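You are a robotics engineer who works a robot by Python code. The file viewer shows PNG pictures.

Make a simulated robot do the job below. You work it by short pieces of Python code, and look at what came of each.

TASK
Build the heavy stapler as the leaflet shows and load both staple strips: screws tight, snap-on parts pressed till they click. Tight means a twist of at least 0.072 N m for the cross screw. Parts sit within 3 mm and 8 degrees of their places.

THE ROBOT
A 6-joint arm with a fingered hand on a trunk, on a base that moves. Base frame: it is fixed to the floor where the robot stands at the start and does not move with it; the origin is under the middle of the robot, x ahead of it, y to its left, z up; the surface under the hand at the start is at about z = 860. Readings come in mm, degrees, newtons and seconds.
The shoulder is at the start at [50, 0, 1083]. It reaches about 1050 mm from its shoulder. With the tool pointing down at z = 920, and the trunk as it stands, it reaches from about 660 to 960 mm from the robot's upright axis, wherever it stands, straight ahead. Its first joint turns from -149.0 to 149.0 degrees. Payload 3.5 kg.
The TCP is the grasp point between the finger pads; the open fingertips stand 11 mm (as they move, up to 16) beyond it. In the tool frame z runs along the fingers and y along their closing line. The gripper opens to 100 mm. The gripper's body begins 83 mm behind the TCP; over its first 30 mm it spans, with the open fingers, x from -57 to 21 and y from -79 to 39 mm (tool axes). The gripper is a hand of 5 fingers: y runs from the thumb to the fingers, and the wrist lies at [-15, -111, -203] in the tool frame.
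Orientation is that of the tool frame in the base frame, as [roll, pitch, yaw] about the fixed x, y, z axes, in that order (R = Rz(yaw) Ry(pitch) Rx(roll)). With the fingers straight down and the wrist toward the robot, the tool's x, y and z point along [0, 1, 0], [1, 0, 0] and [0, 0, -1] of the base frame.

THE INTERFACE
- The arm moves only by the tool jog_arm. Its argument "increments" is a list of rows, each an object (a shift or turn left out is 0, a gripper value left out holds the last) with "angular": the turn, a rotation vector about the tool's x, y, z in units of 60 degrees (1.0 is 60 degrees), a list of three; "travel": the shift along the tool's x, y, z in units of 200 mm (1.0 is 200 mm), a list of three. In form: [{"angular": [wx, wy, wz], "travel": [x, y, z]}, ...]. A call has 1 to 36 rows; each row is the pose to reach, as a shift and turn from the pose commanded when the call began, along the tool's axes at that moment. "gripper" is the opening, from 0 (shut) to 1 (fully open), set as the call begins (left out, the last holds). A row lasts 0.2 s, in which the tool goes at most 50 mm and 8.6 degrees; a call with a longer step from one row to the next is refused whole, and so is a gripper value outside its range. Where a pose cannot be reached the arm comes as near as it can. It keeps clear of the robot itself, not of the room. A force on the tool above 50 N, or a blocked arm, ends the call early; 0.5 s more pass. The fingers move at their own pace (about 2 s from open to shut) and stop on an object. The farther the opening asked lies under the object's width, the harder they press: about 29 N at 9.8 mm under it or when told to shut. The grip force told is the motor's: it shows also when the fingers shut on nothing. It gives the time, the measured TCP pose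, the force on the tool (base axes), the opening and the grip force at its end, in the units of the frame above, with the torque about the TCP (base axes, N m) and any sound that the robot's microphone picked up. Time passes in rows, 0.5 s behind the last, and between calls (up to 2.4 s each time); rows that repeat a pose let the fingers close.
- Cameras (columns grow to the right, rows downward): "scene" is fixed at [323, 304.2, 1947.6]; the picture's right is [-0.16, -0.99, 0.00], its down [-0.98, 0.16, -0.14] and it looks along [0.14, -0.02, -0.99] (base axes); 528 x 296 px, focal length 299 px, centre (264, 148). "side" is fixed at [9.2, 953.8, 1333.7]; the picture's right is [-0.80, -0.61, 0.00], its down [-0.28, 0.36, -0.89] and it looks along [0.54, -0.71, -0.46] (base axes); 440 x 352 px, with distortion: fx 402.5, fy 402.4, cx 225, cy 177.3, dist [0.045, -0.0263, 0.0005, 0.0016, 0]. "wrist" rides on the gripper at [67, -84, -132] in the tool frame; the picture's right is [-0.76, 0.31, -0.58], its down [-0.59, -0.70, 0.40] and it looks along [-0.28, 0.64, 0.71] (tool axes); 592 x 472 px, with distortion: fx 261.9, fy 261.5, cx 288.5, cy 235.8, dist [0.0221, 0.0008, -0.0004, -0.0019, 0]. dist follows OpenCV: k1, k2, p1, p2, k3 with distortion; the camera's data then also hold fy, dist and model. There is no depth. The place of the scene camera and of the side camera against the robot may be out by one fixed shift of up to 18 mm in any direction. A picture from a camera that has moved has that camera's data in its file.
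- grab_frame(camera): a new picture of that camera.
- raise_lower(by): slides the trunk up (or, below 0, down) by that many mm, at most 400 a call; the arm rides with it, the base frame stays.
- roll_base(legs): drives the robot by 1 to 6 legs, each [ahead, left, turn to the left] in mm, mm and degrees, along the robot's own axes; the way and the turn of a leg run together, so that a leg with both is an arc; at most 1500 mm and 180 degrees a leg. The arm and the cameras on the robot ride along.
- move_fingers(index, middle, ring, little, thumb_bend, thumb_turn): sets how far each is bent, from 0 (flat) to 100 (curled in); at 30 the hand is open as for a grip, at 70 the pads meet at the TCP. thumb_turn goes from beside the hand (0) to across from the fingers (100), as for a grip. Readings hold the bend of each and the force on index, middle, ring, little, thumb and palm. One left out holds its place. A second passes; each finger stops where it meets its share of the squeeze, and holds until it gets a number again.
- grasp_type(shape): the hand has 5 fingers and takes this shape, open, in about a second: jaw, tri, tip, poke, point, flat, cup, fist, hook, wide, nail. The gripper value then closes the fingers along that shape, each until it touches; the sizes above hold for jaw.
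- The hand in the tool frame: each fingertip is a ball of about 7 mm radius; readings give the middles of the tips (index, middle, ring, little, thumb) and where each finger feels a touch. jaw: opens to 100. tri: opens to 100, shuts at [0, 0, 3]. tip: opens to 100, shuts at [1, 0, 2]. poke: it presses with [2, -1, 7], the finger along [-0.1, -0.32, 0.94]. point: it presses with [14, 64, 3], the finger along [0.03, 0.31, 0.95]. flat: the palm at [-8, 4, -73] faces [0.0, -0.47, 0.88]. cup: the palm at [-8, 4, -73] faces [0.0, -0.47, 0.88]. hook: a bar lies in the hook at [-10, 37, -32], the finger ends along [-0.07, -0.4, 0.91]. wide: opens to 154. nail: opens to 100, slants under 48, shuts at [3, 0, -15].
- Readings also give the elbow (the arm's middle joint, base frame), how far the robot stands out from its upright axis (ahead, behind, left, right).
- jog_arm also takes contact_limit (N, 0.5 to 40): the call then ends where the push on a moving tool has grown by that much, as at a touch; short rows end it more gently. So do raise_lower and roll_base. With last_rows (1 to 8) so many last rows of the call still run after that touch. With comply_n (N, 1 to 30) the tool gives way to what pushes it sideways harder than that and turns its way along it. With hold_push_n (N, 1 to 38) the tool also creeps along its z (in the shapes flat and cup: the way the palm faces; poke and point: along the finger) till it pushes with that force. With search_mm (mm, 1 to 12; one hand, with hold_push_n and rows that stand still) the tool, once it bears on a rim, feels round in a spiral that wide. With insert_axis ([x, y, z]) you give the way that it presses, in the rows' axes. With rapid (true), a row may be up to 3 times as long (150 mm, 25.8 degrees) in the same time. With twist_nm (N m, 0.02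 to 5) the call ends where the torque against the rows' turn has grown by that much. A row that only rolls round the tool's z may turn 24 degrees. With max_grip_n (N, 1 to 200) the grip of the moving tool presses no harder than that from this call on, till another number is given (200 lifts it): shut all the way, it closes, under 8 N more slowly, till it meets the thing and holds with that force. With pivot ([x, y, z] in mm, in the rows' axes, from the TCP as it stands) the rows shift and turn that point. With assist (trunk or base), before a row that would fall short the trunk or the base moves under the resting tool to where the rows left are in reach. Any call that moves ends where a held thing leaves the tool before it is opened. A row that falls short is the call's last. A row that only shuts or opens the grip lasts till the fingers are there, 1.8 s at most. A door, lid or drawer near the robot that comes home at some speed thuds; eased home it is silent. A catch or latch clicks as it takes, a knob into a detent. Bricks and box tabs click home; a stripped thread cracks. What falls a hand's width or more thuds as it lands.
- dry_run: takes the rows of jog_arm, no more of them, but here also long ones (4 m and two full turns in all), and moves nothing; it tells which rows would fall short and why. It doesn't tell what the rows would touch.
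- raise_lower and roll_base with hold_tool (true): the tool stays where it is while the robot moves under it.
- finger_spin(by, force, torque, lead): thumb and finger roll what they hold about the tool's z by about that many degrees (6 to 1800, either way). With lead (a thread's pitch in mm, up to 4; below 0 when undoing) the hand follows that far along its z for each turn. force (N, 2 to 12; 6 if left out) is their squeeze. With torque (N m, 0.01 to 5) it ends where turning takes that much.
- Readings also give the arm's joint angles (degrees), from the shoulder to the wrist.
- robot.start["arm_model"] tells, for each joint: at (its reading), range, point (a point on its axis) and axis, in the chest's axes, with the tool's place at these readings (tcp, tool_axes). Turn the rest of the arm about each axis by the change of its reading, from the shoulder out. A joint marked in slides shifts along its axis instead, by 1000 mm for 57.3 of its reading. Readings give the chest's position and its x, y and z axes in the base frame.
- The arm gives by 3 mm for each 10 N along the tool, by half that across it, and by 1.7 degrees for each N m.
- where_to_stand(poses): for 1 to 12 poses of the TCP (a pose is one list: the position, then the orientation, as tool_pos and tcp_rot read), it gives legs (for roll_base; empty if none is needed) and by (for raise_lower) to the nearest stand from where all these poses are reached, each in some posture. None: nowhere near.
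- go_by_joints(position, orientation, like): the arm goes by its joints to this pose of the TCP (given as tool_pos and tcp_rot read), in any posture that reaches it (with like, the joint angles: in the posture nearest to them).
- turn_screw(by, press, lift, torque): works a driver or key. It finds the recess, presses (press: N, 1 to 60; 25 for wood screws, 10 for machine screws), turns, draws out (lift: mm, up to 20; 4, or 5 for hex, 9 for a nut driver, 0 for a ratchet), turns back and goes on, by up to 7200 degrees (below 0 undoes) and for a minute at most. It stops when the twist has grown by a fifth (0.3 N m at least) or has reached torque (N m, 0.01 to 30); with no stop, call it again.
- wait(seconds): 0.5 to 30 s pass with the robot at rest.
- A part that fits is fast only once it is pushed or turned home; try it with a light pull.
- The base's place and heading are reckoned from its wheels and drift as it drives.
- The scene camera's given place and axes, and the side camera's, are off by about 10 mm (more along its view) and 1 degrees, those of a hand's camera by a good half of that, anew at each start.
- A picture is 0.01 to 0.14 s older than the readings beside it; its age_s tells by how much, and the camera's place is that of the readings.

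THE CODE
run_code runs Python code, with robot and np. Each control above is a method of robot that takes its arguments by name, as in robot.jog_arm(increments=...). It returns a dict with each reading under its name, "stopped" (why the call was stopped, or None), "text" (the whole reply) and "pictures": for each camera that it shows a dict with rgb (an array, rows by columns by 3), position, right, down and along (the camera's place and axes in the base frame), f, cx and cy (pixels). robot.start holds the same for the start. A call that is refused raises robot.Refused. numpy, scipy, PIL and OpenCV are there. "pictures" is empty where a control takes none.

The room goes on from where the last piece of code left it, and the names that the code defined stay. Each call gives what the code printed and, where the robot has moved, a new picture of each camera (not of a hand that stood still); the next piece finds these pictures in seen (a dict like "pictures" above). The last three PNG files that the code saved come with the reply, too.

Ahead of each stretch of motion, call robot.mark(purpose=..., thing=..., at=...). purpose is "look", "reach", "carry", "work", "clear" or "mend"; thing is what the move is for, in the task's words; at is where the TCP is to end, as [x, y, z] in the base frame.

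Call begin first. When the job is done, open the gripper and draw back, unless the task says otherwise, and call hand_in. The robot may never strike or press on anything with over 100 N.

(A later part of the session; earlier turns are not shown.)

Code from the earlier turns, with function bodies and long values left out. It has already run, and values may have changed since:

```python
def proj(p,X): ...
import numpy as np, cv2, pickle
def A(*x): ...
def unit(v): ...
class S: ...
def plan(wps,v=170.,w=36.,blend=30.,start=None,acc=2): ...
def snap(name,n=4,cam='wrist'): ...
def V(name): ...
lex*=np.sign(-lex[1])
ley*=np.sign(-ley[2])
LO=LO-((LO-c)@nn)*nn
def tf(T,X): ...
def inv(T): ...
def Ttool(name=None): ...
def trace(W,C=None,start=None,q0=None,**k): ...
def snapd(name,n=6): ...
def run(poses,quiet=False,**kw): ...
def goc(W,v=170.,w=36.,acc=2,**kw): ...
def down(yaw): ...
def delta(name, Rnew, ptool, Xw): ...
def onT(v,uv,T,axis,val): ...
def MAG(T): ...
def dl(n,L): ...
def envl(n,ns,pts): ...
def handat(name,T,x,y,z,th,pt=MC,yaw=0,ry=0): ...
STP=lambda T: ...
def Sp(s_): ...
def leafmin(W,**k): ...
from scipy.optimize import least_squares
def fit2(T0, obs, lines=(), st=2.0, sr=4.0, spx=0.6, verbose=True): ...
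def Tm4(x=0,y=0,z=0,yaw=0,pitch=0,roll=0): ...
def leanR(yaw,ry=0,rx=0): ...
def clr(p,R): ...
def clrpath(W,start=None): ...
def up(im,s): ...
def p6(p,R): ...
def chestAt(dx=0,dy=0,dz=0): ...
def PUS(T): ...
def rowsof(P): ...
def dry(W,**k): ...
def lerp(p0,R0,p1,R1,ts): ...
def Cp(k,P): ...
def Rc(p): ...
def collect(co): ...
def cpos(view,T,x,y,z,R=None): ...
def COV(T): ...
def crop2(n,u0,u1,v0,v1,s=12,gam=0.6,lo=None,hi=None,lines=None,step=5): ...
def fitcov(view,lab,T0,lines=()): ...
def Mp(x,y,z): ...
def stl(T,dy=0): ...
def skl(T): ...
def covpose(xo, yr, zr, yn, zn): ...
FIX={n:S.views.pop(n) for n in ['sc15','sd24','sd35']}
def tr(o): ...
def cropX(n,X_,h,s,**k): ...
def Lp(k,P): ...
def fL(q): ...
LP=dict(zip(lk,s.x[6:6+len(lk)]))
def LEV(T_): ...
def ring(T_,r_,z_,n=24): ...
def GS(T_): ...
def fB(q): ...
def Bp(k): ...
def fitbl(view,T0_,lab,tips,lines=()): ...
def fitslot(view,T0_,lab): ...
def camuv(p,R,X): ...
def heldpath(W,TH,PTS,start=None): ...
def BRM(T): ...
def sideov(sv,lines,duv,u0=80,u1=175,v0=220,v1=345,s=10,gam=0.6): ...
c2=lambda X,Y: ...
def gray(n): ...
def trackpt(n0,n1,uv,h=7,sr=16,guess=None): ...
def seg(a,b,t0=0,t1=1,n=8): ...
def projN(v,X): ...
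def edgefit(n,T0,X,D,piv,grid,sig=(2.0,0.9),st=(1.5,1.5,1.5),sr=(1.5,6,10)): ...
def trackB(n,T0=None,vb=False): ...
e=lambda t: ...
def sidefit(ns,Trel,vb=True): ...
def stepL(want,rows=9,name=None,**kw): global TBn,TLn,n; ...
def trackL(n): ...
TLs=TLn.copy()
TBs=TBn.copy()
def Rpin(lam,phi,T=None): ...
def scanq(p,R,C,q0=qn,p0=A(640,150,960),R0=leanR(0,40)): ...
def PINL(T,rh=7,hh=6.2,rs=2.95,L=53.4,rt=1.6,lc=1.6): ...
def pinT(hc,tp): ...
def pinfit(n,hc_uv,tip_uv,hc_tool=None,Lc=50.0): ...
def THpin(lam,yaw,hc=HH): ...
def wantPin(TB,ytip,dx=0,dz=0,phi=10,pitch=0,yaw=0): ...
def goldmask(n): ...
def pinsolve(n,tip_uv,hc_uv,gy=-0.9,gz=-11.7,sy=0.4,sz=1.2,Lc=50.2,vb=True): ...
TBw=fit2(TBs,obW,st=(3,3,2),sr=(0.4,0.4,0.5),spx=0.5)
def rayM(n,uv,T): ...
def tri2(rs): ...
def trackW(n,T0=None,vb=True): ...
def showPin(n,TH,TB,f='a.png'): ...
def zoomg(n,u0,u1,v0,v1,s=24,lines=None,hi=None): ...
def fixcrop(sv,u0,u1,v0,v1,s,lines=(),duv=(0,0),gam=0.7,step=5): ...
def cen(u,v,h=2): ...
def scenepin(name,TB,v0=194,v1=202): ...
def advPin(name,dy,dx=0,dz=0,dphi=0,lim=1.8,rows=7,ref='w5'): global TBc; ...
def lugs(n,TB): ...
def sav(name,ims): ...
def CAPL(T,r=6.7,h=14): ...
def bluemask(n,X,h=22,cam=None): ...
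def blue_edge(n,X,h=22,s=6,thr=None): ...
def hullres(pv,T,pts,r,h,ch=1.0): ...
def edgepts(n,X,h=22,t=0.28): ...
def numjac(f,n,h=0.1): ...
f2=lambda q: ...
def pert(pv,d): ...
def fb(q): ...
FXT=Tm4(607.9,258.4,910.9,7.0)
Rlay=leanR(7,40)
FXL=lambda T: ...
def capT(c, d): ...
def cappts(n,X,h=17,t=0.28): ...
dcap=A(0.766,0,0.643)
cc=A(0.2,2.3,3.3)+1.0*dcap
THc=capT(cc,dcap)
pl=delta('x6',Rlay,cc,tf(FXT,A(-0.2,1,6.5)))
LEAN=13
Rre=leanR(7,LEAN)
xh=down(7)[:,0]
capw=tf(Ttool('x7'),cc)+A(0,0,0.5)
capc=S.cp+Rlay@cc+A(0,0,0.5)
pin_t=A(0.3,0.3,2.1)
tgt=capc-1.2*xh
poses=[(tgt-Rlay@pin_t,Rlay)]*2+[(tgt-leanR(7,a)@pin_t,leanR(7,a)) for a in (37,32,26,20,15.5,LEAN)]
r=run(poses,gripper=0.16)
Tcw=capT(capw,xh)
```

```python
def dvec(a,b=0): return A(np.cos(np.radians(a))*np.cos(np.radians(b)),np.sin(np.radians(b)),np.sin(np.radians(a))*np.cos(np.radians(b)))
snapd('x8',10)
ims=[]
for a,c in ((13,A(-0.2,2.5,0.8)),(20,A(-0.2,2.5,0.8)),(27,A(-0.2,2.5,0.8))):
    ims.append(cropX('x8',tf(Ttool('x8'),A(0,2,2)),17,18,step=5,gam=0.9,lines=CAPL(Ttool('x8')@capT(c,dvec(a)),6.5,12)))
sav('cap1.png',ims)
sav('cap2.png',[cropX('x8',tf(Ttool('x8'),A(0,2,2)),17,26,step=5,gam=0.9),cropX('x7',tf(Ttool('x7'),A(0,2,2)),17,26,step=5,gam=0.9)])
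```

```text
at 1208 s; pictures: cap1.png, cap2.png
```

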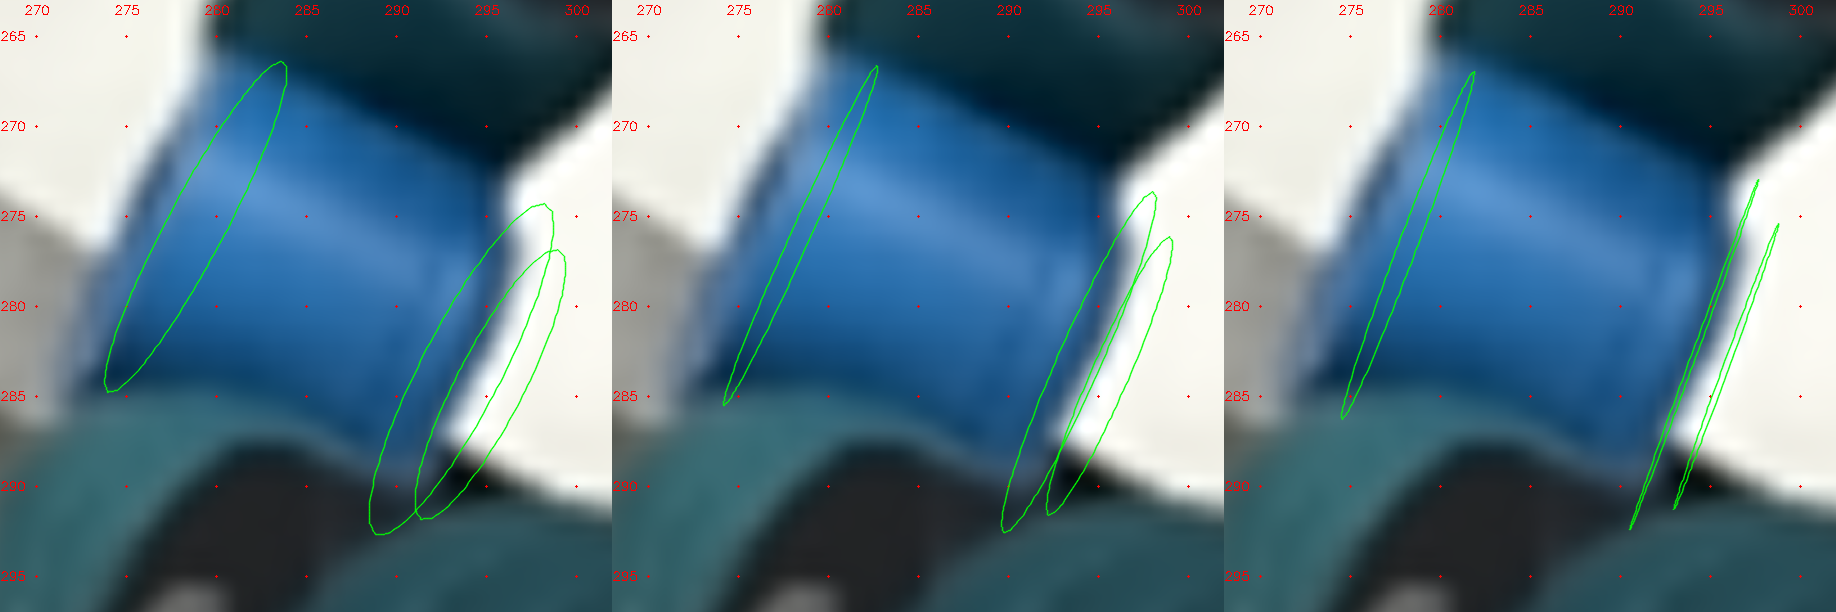

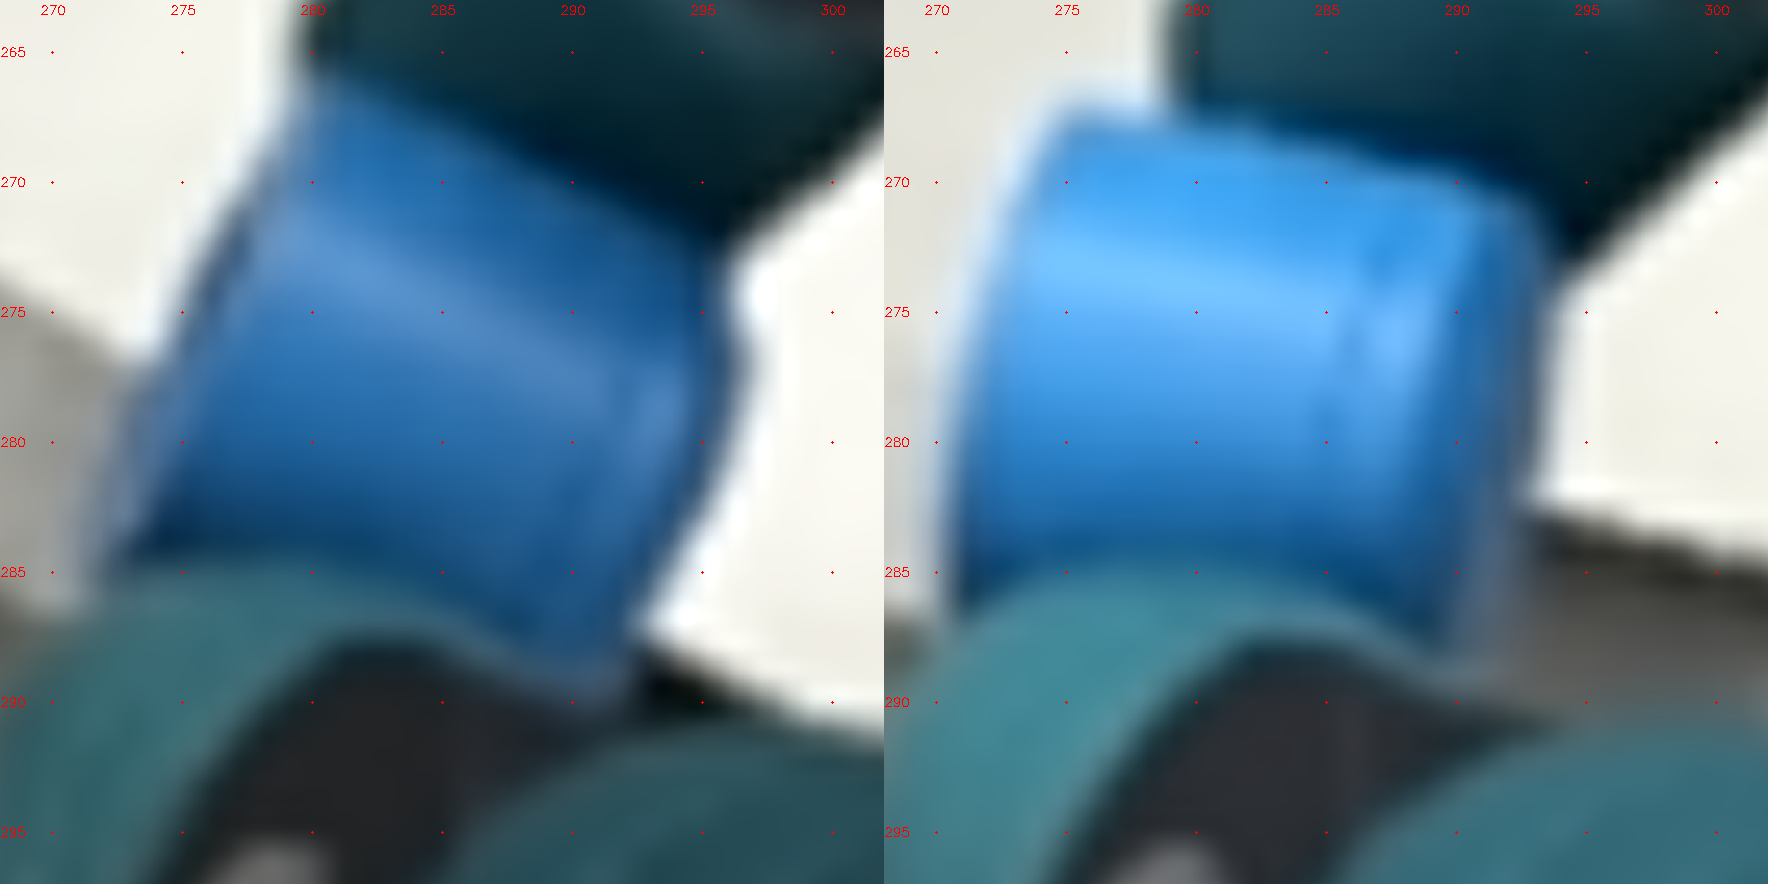

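```python
def curvedist(q,pts):
    out=[]
    for p in pts:
        a=q[:-1];b=q[1:];d=b-a;t=np.clip(((p-a)*d).sum(1)/(d*d).sum(1),0,1); e_=p-(a+d*t[:,None]); k=np.argmin((e_*e_).sum(1)); out.append(np.linalg.norm(e_[k])*np.sign(np.cross(d[k],e_[k])))
    return np.array(out)
def fitcap(n,near,far,hull,c0,a0,b0=0,sc=(1.5,0.5,1.0),r_=6.5):
    pv=V(n); Tt=Ttool(n); cam=tf(inv(Tt),pv['position'])
    def f(q):
        Th=capT(q[:3],dvec(q[3],q[4])); T=Tt@Th
        P=ring(T,r_,0,72); uv=proj(pv,P); dist=np.linalg.norm(P-pv['position'],axis=1); k=int(np.argmin(dist[:-1])); idx=(np.arange(-20,21)+k)%72; idf=(idx+36)%72
        res=list(curvedist(uv[idx],np.array(near))/0.3) if len(near) else []
        if len(far): res+=list(curvedist(uv[idf],np.array(far))/0.3)
        res+=list(hullres(pv,T,hull,r_,12.2,1.1)/0.3)
        return np.r_[res,(q[:3]-c0)/np.array(sc),(q[3]-a0)/8,(q[4]-b0)/5]
    s_=least_squares(f,np.r_[c0,a0,b0],jac=numjac(f,5,0.1)); print(s_.x.round(2),np.sqrt(np.diag(np.linalg.inv(s_.jac.T@s_.jac))).round(2),np.std(s_.fun).round(2)); return s_.x
q=fitcap('x8',[(277.7,271.5),(275.6,277),(273.5,282.5),(272.3,285.3)],[(278.8,268.2),(276.3,272),(274,276.3),(272,280.5),(270.8,284.5)],[(281,265.7),(288,268.8),(294,271.7),(296.9,277),(295.7,281),(293,286.7)],A(1,2.5,1.5),16)
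sav('cap1.png',[cropX('x8',tf(Ttool('x8'),A(0,2,2)),17,24,step=5,gam=0.9,lines=CAPL(Ttool('x8')@capT(q[:3],dvec(q[3],q[4])),6.5,12.2))])
r=robot.wait(seconds=0.5) if False else None
```

```text
[ 1.78  2.06  0.9  18.21 -2.09] [0.24 0.37 0.53 0.75 0.73] 1.19
at 1208 s; pictures: cap1.png
```

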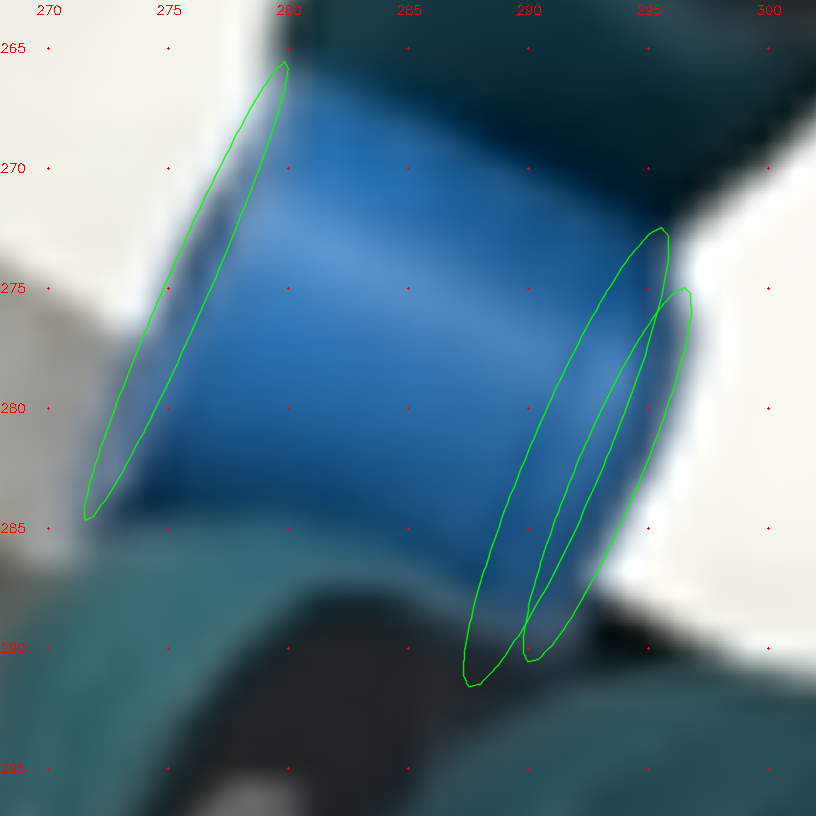

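```python
robot.mark(purpose='carry',thing='blue cap',at=(S.cp+A(0,0,25)).tolist())
p0=S.cp.copy()
r=run([(p0,Rre)]*2+[(p0+A(0,0,z),Rre) for z in (1,4,10,18,26)],gripper=0.0,max_grip_n=6)
print(r['fingertips'],r['finger forces'],r.get('touch'))
snapd('x9',10)
sav('cap1.png',[cropX('x9',tf(Ttool('x9'),A(0,2,2)),17,24,step=5,gam=0.9,lines=CAPL(Ttool('x9')@capT(q[:3],dvec(q[3],q[4])),6.5,12.2)),cropX('x9',tf(Ttool('x9'),A(0,2,2)),17,24,step=5,gam=0.9)])
```

```text
t 1210.3 pos [607.1, 257.3, 942.5] rot [179.9, -12.8, 97.0] F [0.7, -0.1, 0.9] T [0.02, 0.0, 0.02] w 11.1 gf 2.7 stop None
    touch: [[-0.4, 9.4, 3.0], -, -, -, [-1.0, -3.8, 1.7]] | joints allow a turn about the tool's z of: [130.0, -150.0] | stops so far: 1, the hardest at 53 N
    meas-cmd [ 4.07  4.76 -2.38] [-0.19 -0.12 -0.02] q [-16.3, 85.4, 0.0, 5.9, 6.0, -46.8, 11.3] chest z 1182.7
[[0.7, 13.5, 2.5], [-7.6, -14.0, -40.4], [-23.1, -17.5, -47.9], [-31.6, -16.8, -54.9], [-0.5, -10.0, 2.6]] [3.0, 0.0, 0.0, 0.0, 3.0, 0.1] [[-0.4, 9.4, 3.0], None, None, None, [-1.0, -3.8, 1.7]]
at 1210 s; pictures: scene, wrist, side, cap1.png
```

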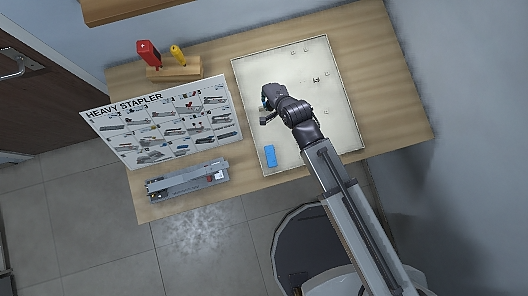

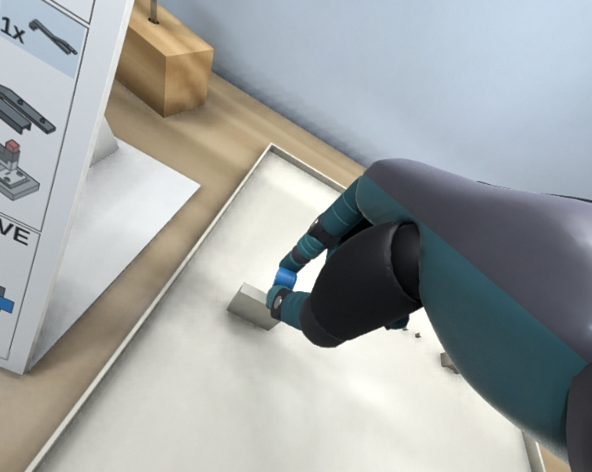

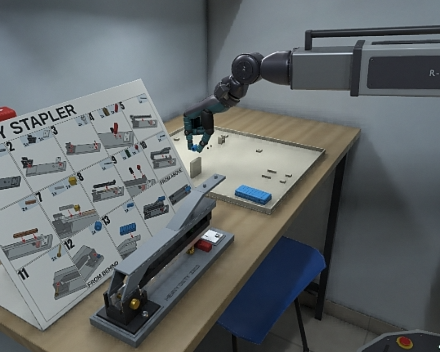

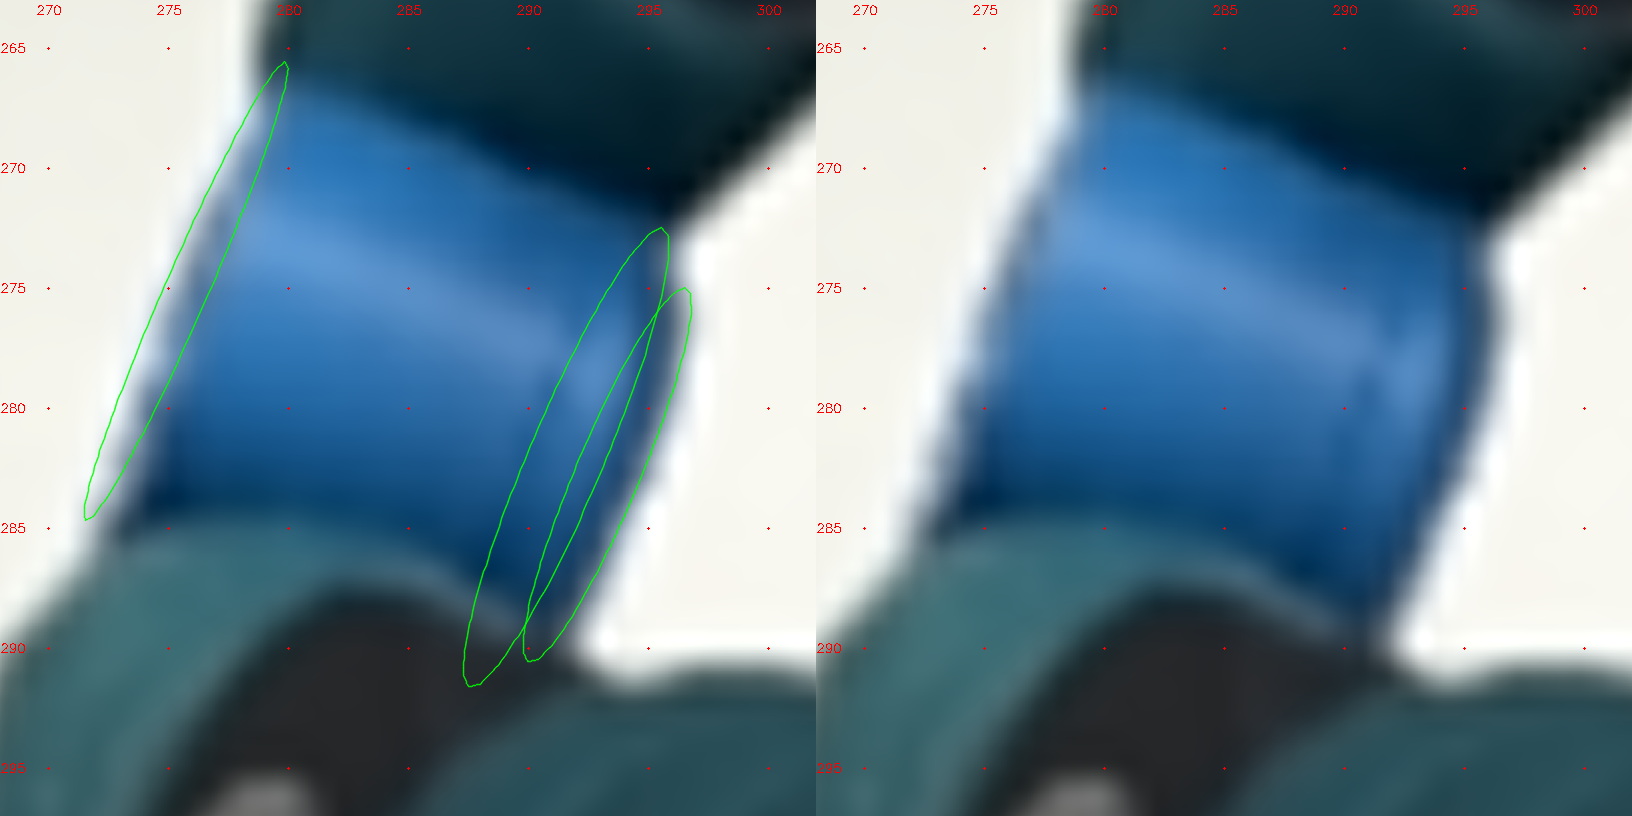

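```python
q=fitcap('x9',[],[],[(278.4,267.8),(276.4,271.7),(274.6,276.3),(273,281),(272,284.5),(281,266.2),(288,268.8),(294,271.7),(296.7,277),(295.4,281),(292.3,288)],A(1.5,2.6,1.8),22)
THc=capT(q[:3],dvec(q[3],q[4])); qc=q
im1=cropX('x9',tf(Ttool('x9'),A(0,2,2)),17,20,step=5,gam=0.9,lines=CAPL(Ttool('x9')@THc,6.5,12.2))
LF=[[LO,LO+425*lex,LO+425*lex+305*ley,LO+305*ley,LO]]
print(tf(inv(TBs),np.array(LF[0])).round(1))
sav('cap1.png',[im1,crop2('w15',0,300,100,400,s=2.3,step=50,gam=0.9,lines=[[LO,LO+200*lex],[LO,LO+100*ley]]+BRM(TBw))])
```

```text
[ 1.35  2.7   1.61 19.52 -2.84] [0.27 0.39 0.55 1.05 1.01] 0.35
[[-70.2 234.2 228.6]
 [354.8 235.2 230.3]
 [356.2  79.4 -31.9]
 [-68.7  78.4 -33.6]
 [-70.2 234.2 228.6]]
code420:13: RuntimeWarning: invalid value encountered in cast
  q=np.array([proj(V(n),x) for x in pts]); q=((q-[u0,v0])*s).astype(np.int32)
at 1210 s; pictures: cap1.png
```

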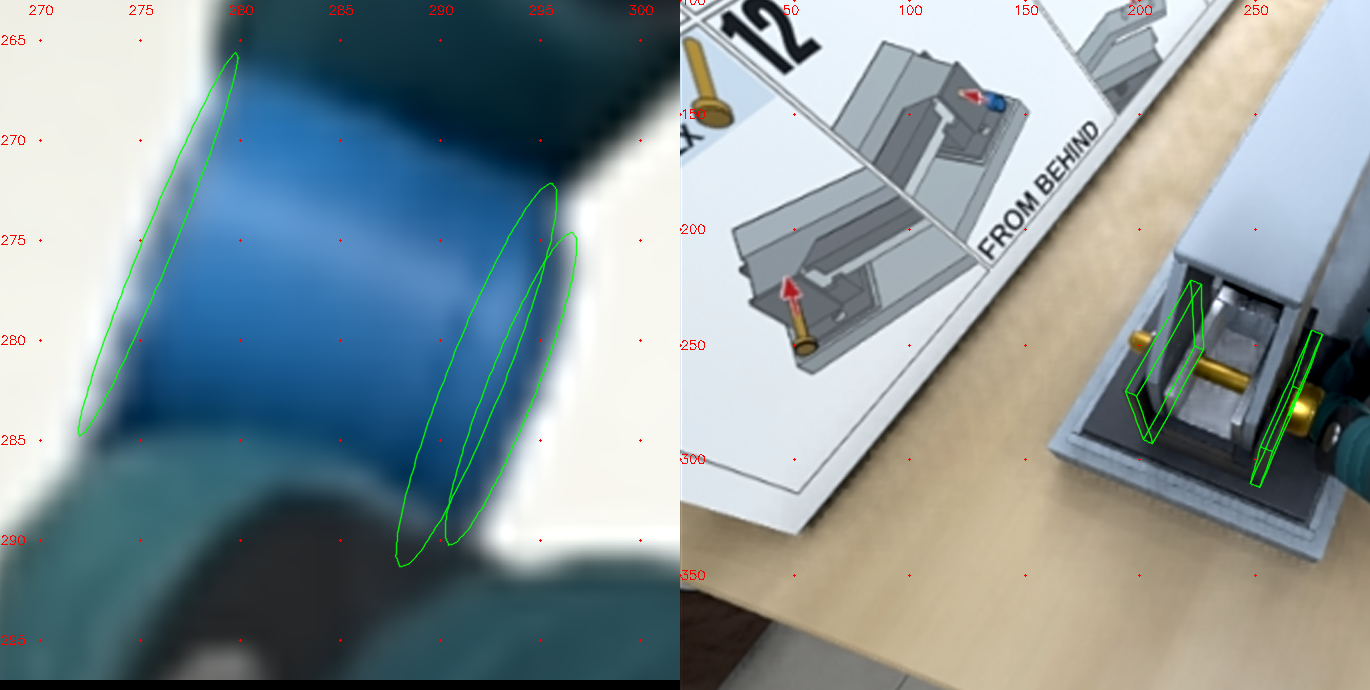

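```python
for uv in ((53,333),(135,229),(225,122)): print(onT('w15',uv,TBw,'z',-35).round(1), onT('w15',uv,TBw,'z',-37).round(1))
print(tf(inv(TBw),A(400,690,860)))
LEAN=17; Rf=leanR(97.75+2,LEAN)
print('cap axis in M',(inv(TBs)[:3,:3]@Rf@dvec(qc[3],qc[4])).round(3))
face=tf(THc,A(0,0,0)); print('face in tool',face)
pf=tf(TBs,A(0.4,28.5+5,11))-Rf@face-A(3,3,-2)
pre=pf+TBs[:3,:3]@A(0,0,28)
W=[(A(570,255,985),leanR(14,12)),(A(470,340,1035),leanR(42,8)),(A(420,520,1050),leanR(76,12)),(pf+TBs[:3,:3]@A(10,-4,85),Rf),(pre,Rf,90)]
print(dry(W,v=150,w=34)[:200]); print(clrpath(W)); Q=trace(W,v=150,w=34); print(clr(pf+A(3,3,-2),Rf),pf,pre)
# least height of the hand's low points over the stapler on the way
for p,R in plan(W,v=150,w=34)[8:]:
    m=tf(inv(TBs),p); print(m.round(0),end=' ')
```

```text
[-71.4  91.3 -35. ] [-71.6  92.4 -37. ]
[ 10.7  91.9 -35. ] [ 11.4  93.  -37. ]
[156.1  86.2 -35. ] [158.2  87.3 -37. ]
[ -1.14  22.89 -39.21]
cap axis in M [ 0.09 -0.99 -0.04]
face in tool [6.99 2.4  3.62]
every row is in reach
fingertips at the last pose, as now bent (base frame): [[415.0, 703.0, 935.0], [441.0, 679.0, 974.0], [458.0, 678.0, 977.0], [468.0, 681.0, 981.0], [420.0, 679.0, 935.0]]
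{'dmin': np.int64(523), 'dmax': np.int64(801), 'wrist': np.int64(104), 'cam': np.int64(140), 'hand': np.int64(38), 'icam': 0, 'n': 22}
n 24 min [-45.2  86.2   0.    2.3   7.2 -80.4 -54.5] max [-15.9  95.8   0.   18.3  39.8 -47.9   9.4] end [-45.2  86.2   0.   18.3  39.8 -77.8 -54.5] bad []
(808, 86, 145, 20) [416.56 684.84 911.52] [416.55 684.73 939.52]
[314.  39. 142.] [285.  35. 145.] [256.  31. 147.] [228.  27. 149.] [199.  23. 151.] [170.  21. 150.] [143.  22. 144.] [115.  24. 135.] [ 88.  27. 125.] [ 60.  30. 115.] [ 34.  32. 105.] [18. 34. 92.] [11. 36. 76.] [ 8. 37. 59.] [ 6. 38. 47.] [ 5. 38. 42.]
at 1210 s; pictures: scene, wrist, side
```

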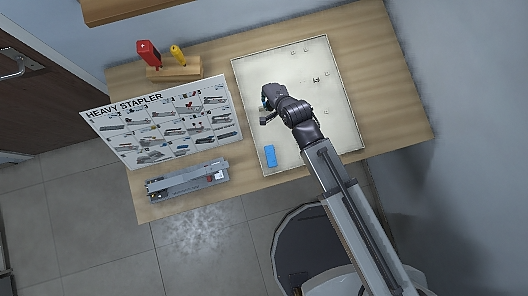

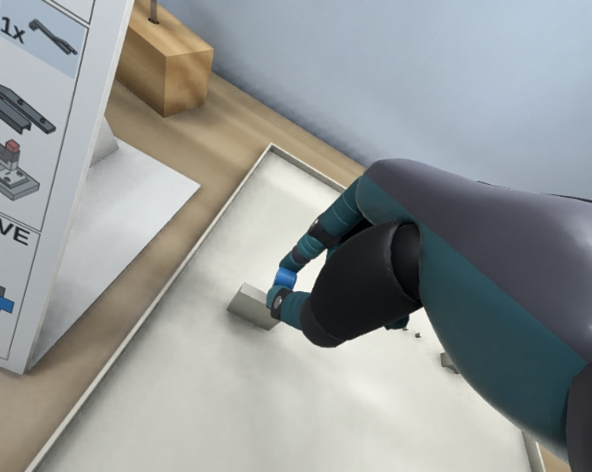

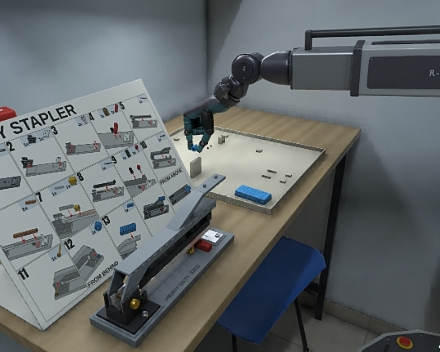

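```python
LEAN=19.5; Rf=leanR(94.8,LEAN)
print('cap axis in M',(inv(TBs)[:3,:3]@Rf@dvec(qc[3],qc[4])).round(3))
pf=tf(TBs,A(0.4,28.5+5,11))-Rf@face-A(3,3,-2)
pre=pf+TBs[:3,:3]@A(0,0,22)
W=[(A(570,255,985),leanR(14,12)),(A(465,340,1035),leanR(42,8)),(A(415,520,1050),leanR(74,13)),(pf+TBs[:3,:3]@A(10,-4,85),Rf),(pre,Rf,90)]
t=dry(W,v=150,w=34); print(t[:60]); assert t.startswith('every'); print(clrpath(W))
robot.mark(purpose='carry',thing='blue cap',at=pre.tolist())
r=goc(W,v=150,w=34)
print(r['fingertips'],r['finger forces'],r.get('touch'))
snapd('y1',10)
TPin=TBs@Tm4(0.4,-18.7-6.2,11,0,0,-90)
sav('cap1.png',[cropX('y1',tf(TBs,A(0,22,18)),45,11,step=10,gam=0.7,lines=BRM(TBs)+PINL(TPin)+CAPL(Ttool('y1')@THc,6.5,12.2)),cropX('y1',tf(TBs,A(0,22,18)),45,11,step=10,gam=0.7)])
```

```text
cap axis in M [-0. -1.  0.]
every row is in reach
fingertips at the last pose, as now be
{'dmin': np.int64(519), 'dmax': np.int64(796), 'wrist': np.int64(100), 'cam': np.int64(140), 'hand': np.int64(28), 'icam': 0, 'n': 22}
t 1216.1 pos [418.9, 689.2, 932.0] rot [-179.7, -19.4, -175.4] F [-0.8, -0.2, -0.9] T [0.02, 0.04, -0.01] w 16.5 gf 2.9 stop None
    touch: [[1.6, 8.5, 2.1], -, -, -, [0.4, -3.8, 1.9]] | joints allow a turn about the tool's z of: [110.0, -10.0] | stops so far: 1, the hardest at 53 N
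    meas-cmd [ 2.42  5.13 -1.18] [-0.27 -0.12 -0.1 ] q [-44.9, 85.4, 0.0, 18.3, 40.5, -75.8, -50.0] chest z 1182.5
[[0.7, 13.5, 2.5], [-7.9, -13.9, -40.7], [-23.4, -17.4, -49.5], [-31.4, -17.4, -57.1], [-0.5, -10.0, 2.6]] [3.2, 0.0, 0.0, 0.0, 3.0, 0.0] [[1.6, 8.5, 2.1], None, None, None, [0.4, -3.8, 1.9]]
at 1216 s; pictures: scene, wrist, side, cap1.png
```

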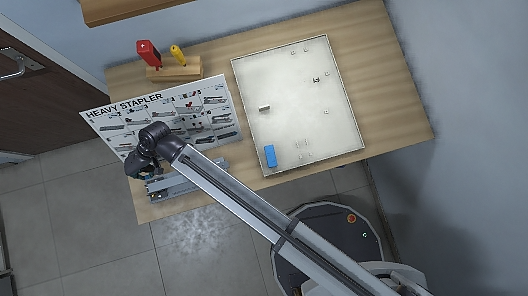

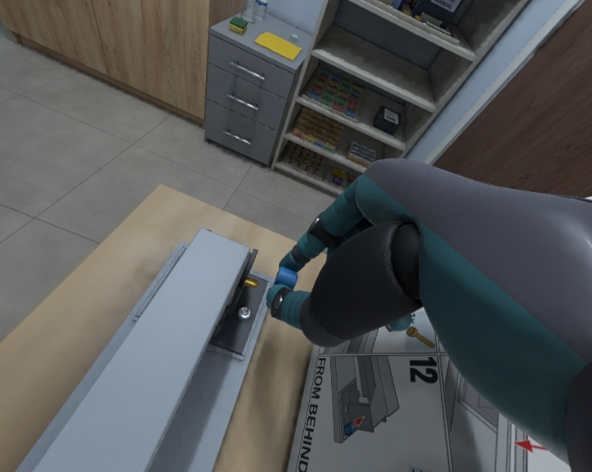

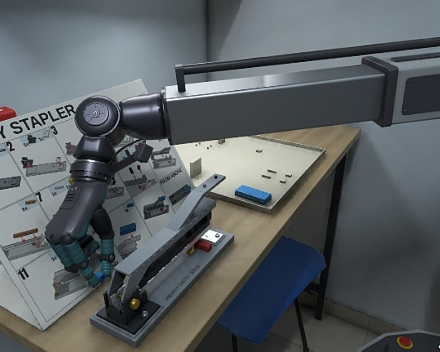

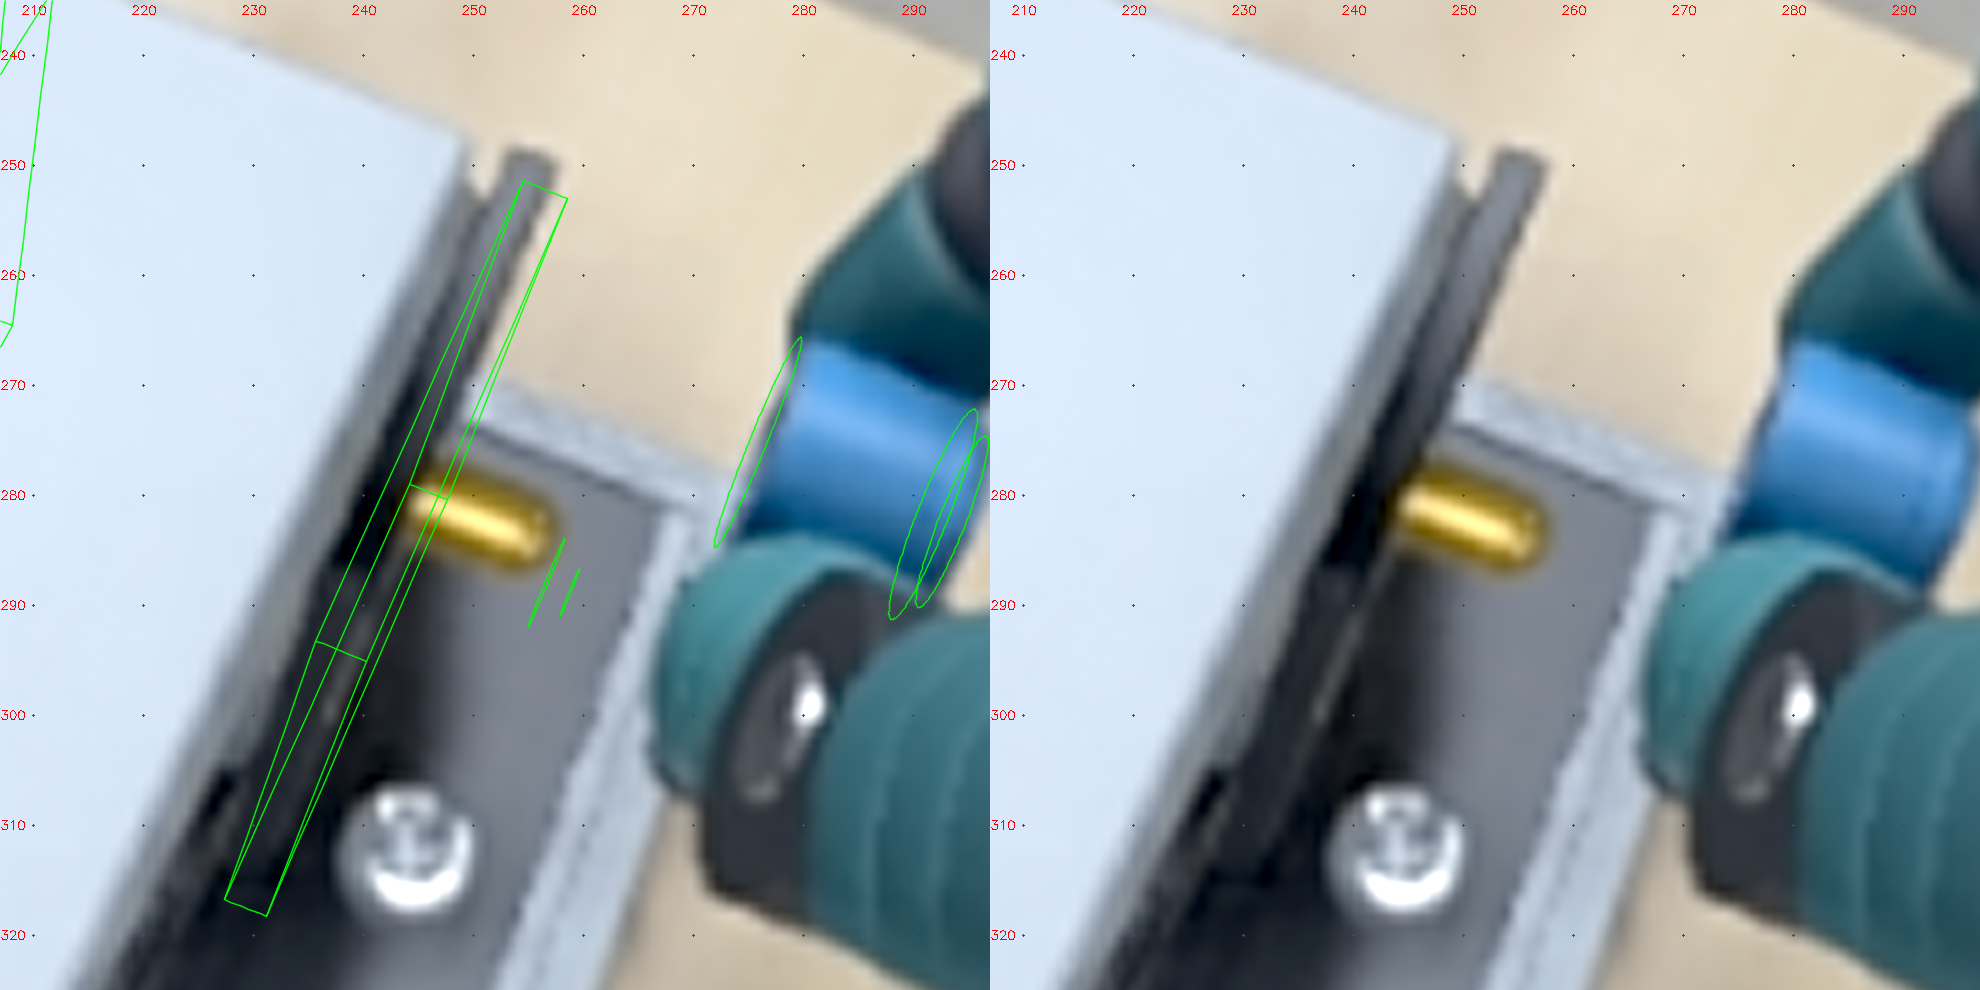

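```python
snap('y1s',10,'side'); FIX['y1s']=S.views.pop('y1s'); sv=FIX['y1s']
sav('cap1.png',[fixcrop(sv,80,160,255,335,12,gam=0.6),crop2('y1',170,270,215,315,s=9.6,step=10,gam=0.8)])
print(LP if 'LP' in globals() else '')
print(inv(TBs)@TLs)
```

```text
{'w': np.float64(14.374641759238395), 'c0': np.float64(-13.583164632404998), 'c1': np.float64(16.165251316554556), 'zb': np.float64(-11.125408146268308), 'zm': np.float64(14.076267587094295), 'xt': np.float64(4.501840268820676), 'zt': np.float64(45.96587771563898), 'xe': np.float64(239.66009791261112), 'zf': np.float64(33.00529453469949), 'xg': np.float64(46.15338947944159), 'xr0': np.float64(122.22791403437328), 'xr1': np.float64(206.3719951202327), 'zh': np.float64(76.95553115841753), 'xh': np.float64(280.6503409570817), 'wh': np.float64(11.722330446914357), 'xp1': np.float64(223.83828173921162), 'xp2': np.float64(263.6917935079016), 'zp': np.float64(82.78924437888105)}
[[ 1.   -0.    0.   -0.81]
 [ 0.    1.   -0.01 -0.97]
 [-0.    0.01  1.   12.87]
 [ 0.    0.    0.    1.  ]]
at 1216 s; pictures: cap1.png
```

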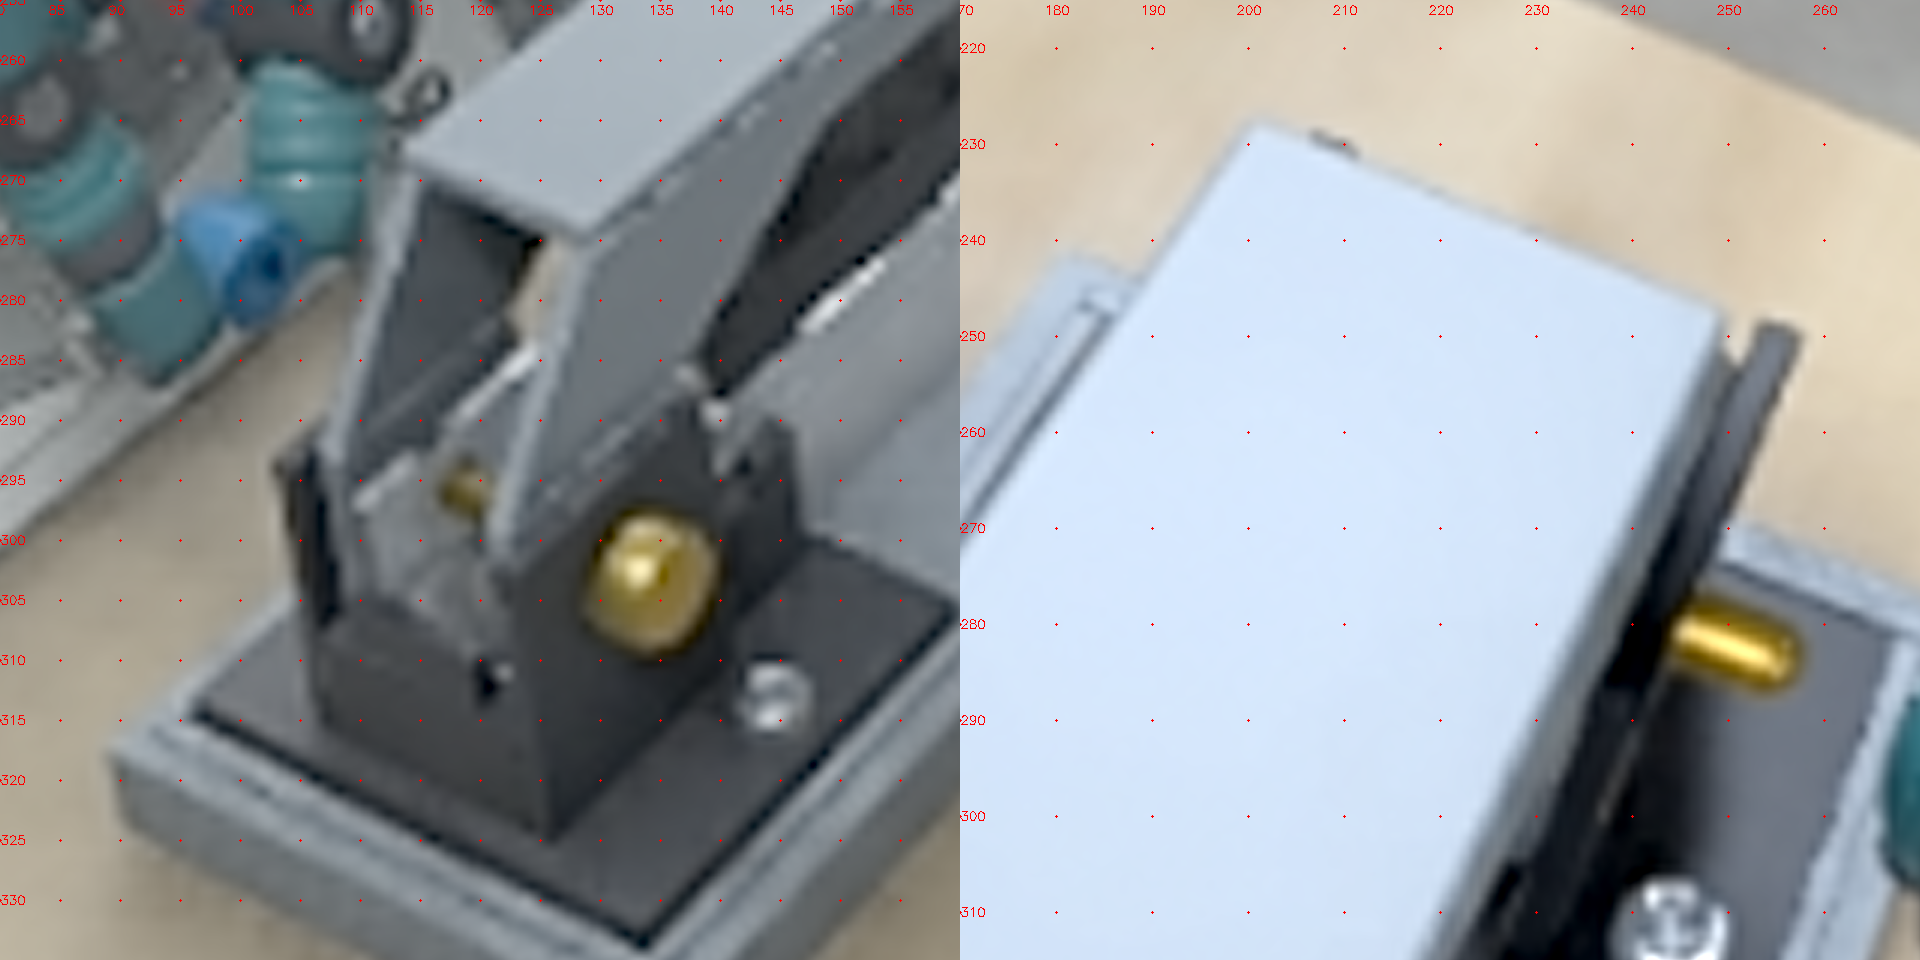

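```python
PX,PZ=0.4,11.0
def relfit(n,sv,tip_uv,face_side,TH,head=(135.3,304.0),mid=(118.8,295.4),extra=()):
    pv=V(n); Tt=Ttool(n); camt=tf(inv(Tt),pv['position'])
    def f(q):
        T=TBs@Tm4(q[0],q[1],q[2]); ft=tf(TH,A(0,0,0)); ft=ft+unit(ft-camt)*q[3]; F=tf(Tt,ft); du=q[4:6]
        r=list((proj(pv,tf(T,A(PX,28.5,PZ)))-tip_uv)/0.3)
        for X,uv in extra: r+=list((proj(pv,tf(T,A(*X)))-uv)/0.8)
        r+=list((proj(sv,tf(T,A(PX,-24.9,PZ)))+du-head)/0.3)+list((proj(sv,tf(T,A(PX,8.5,PZ)))+du-mid)/0.5)
        r+=list((proj(sv,F)+du-face_side)/0.25)
        return np.r_[r,q[:3]/4,q[3]/1.0]
    s_=least_squares(f,np.r_[0,0,0,0,-11.8,-3.3]); q=s_.x; T=TBs@Tm4(*q[:3]); ft=tf(TH,A(0,0,0)); ft=ft+unit(ft-camt)*q[3]
    print(q.round(2),s_.fun.round(1)); print('face in M',tf(inv(T)@Tt,ft).round(2)); return T,ft,q[4:6]
TBy,ft,du=relfit('y1',sv,(257.3,284.2),(101.9,277.4),THc,extra=[((-17.5,18.7,25.3),(258,249.7)),((-17.5,15.7,25.3),(253.3,248.2)),((-17.5,-15.7,25.3),(211.2,230.5))])
print(ft,face)
TPin=TBy@Tm4(PX,-24.9,PZ,0,0,-90)
Tcw=Ttool('y1')@THc; Tcw[:3,3]=tf(Ttool('y1'),ft)
sav('cap1.png',[fixcrop(sv,80,160,255,335,12,gam=0.6,lines=BRM(TBy)+PINL(TPin)+CAPL(Tcw,6.5,12.2),duv=du),crop2('y1',200,300,225,325,s=9.6,step=10,gam=0.8,lines=BRM(TBy)+PINL(TPin)+CAPL(Tcw,6.5,12.2))])
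```

```text
[ -2.5   -1.91   0.42   0.63 -11.95  -3.88] [ 1.   1.  -0.8 -0.9  0.1 -1.1 -0.3 -0.8  2.3  0.4 -2.   0.5 -0.9 -0.5 -0.6 -0.5  0.1  0.6]
face in M [ 0.76 36.42 32.77]
[6.78 2.73 4.11] [6.99 2.4  3.62]
at 1216 s; pictures: cap1.png
```

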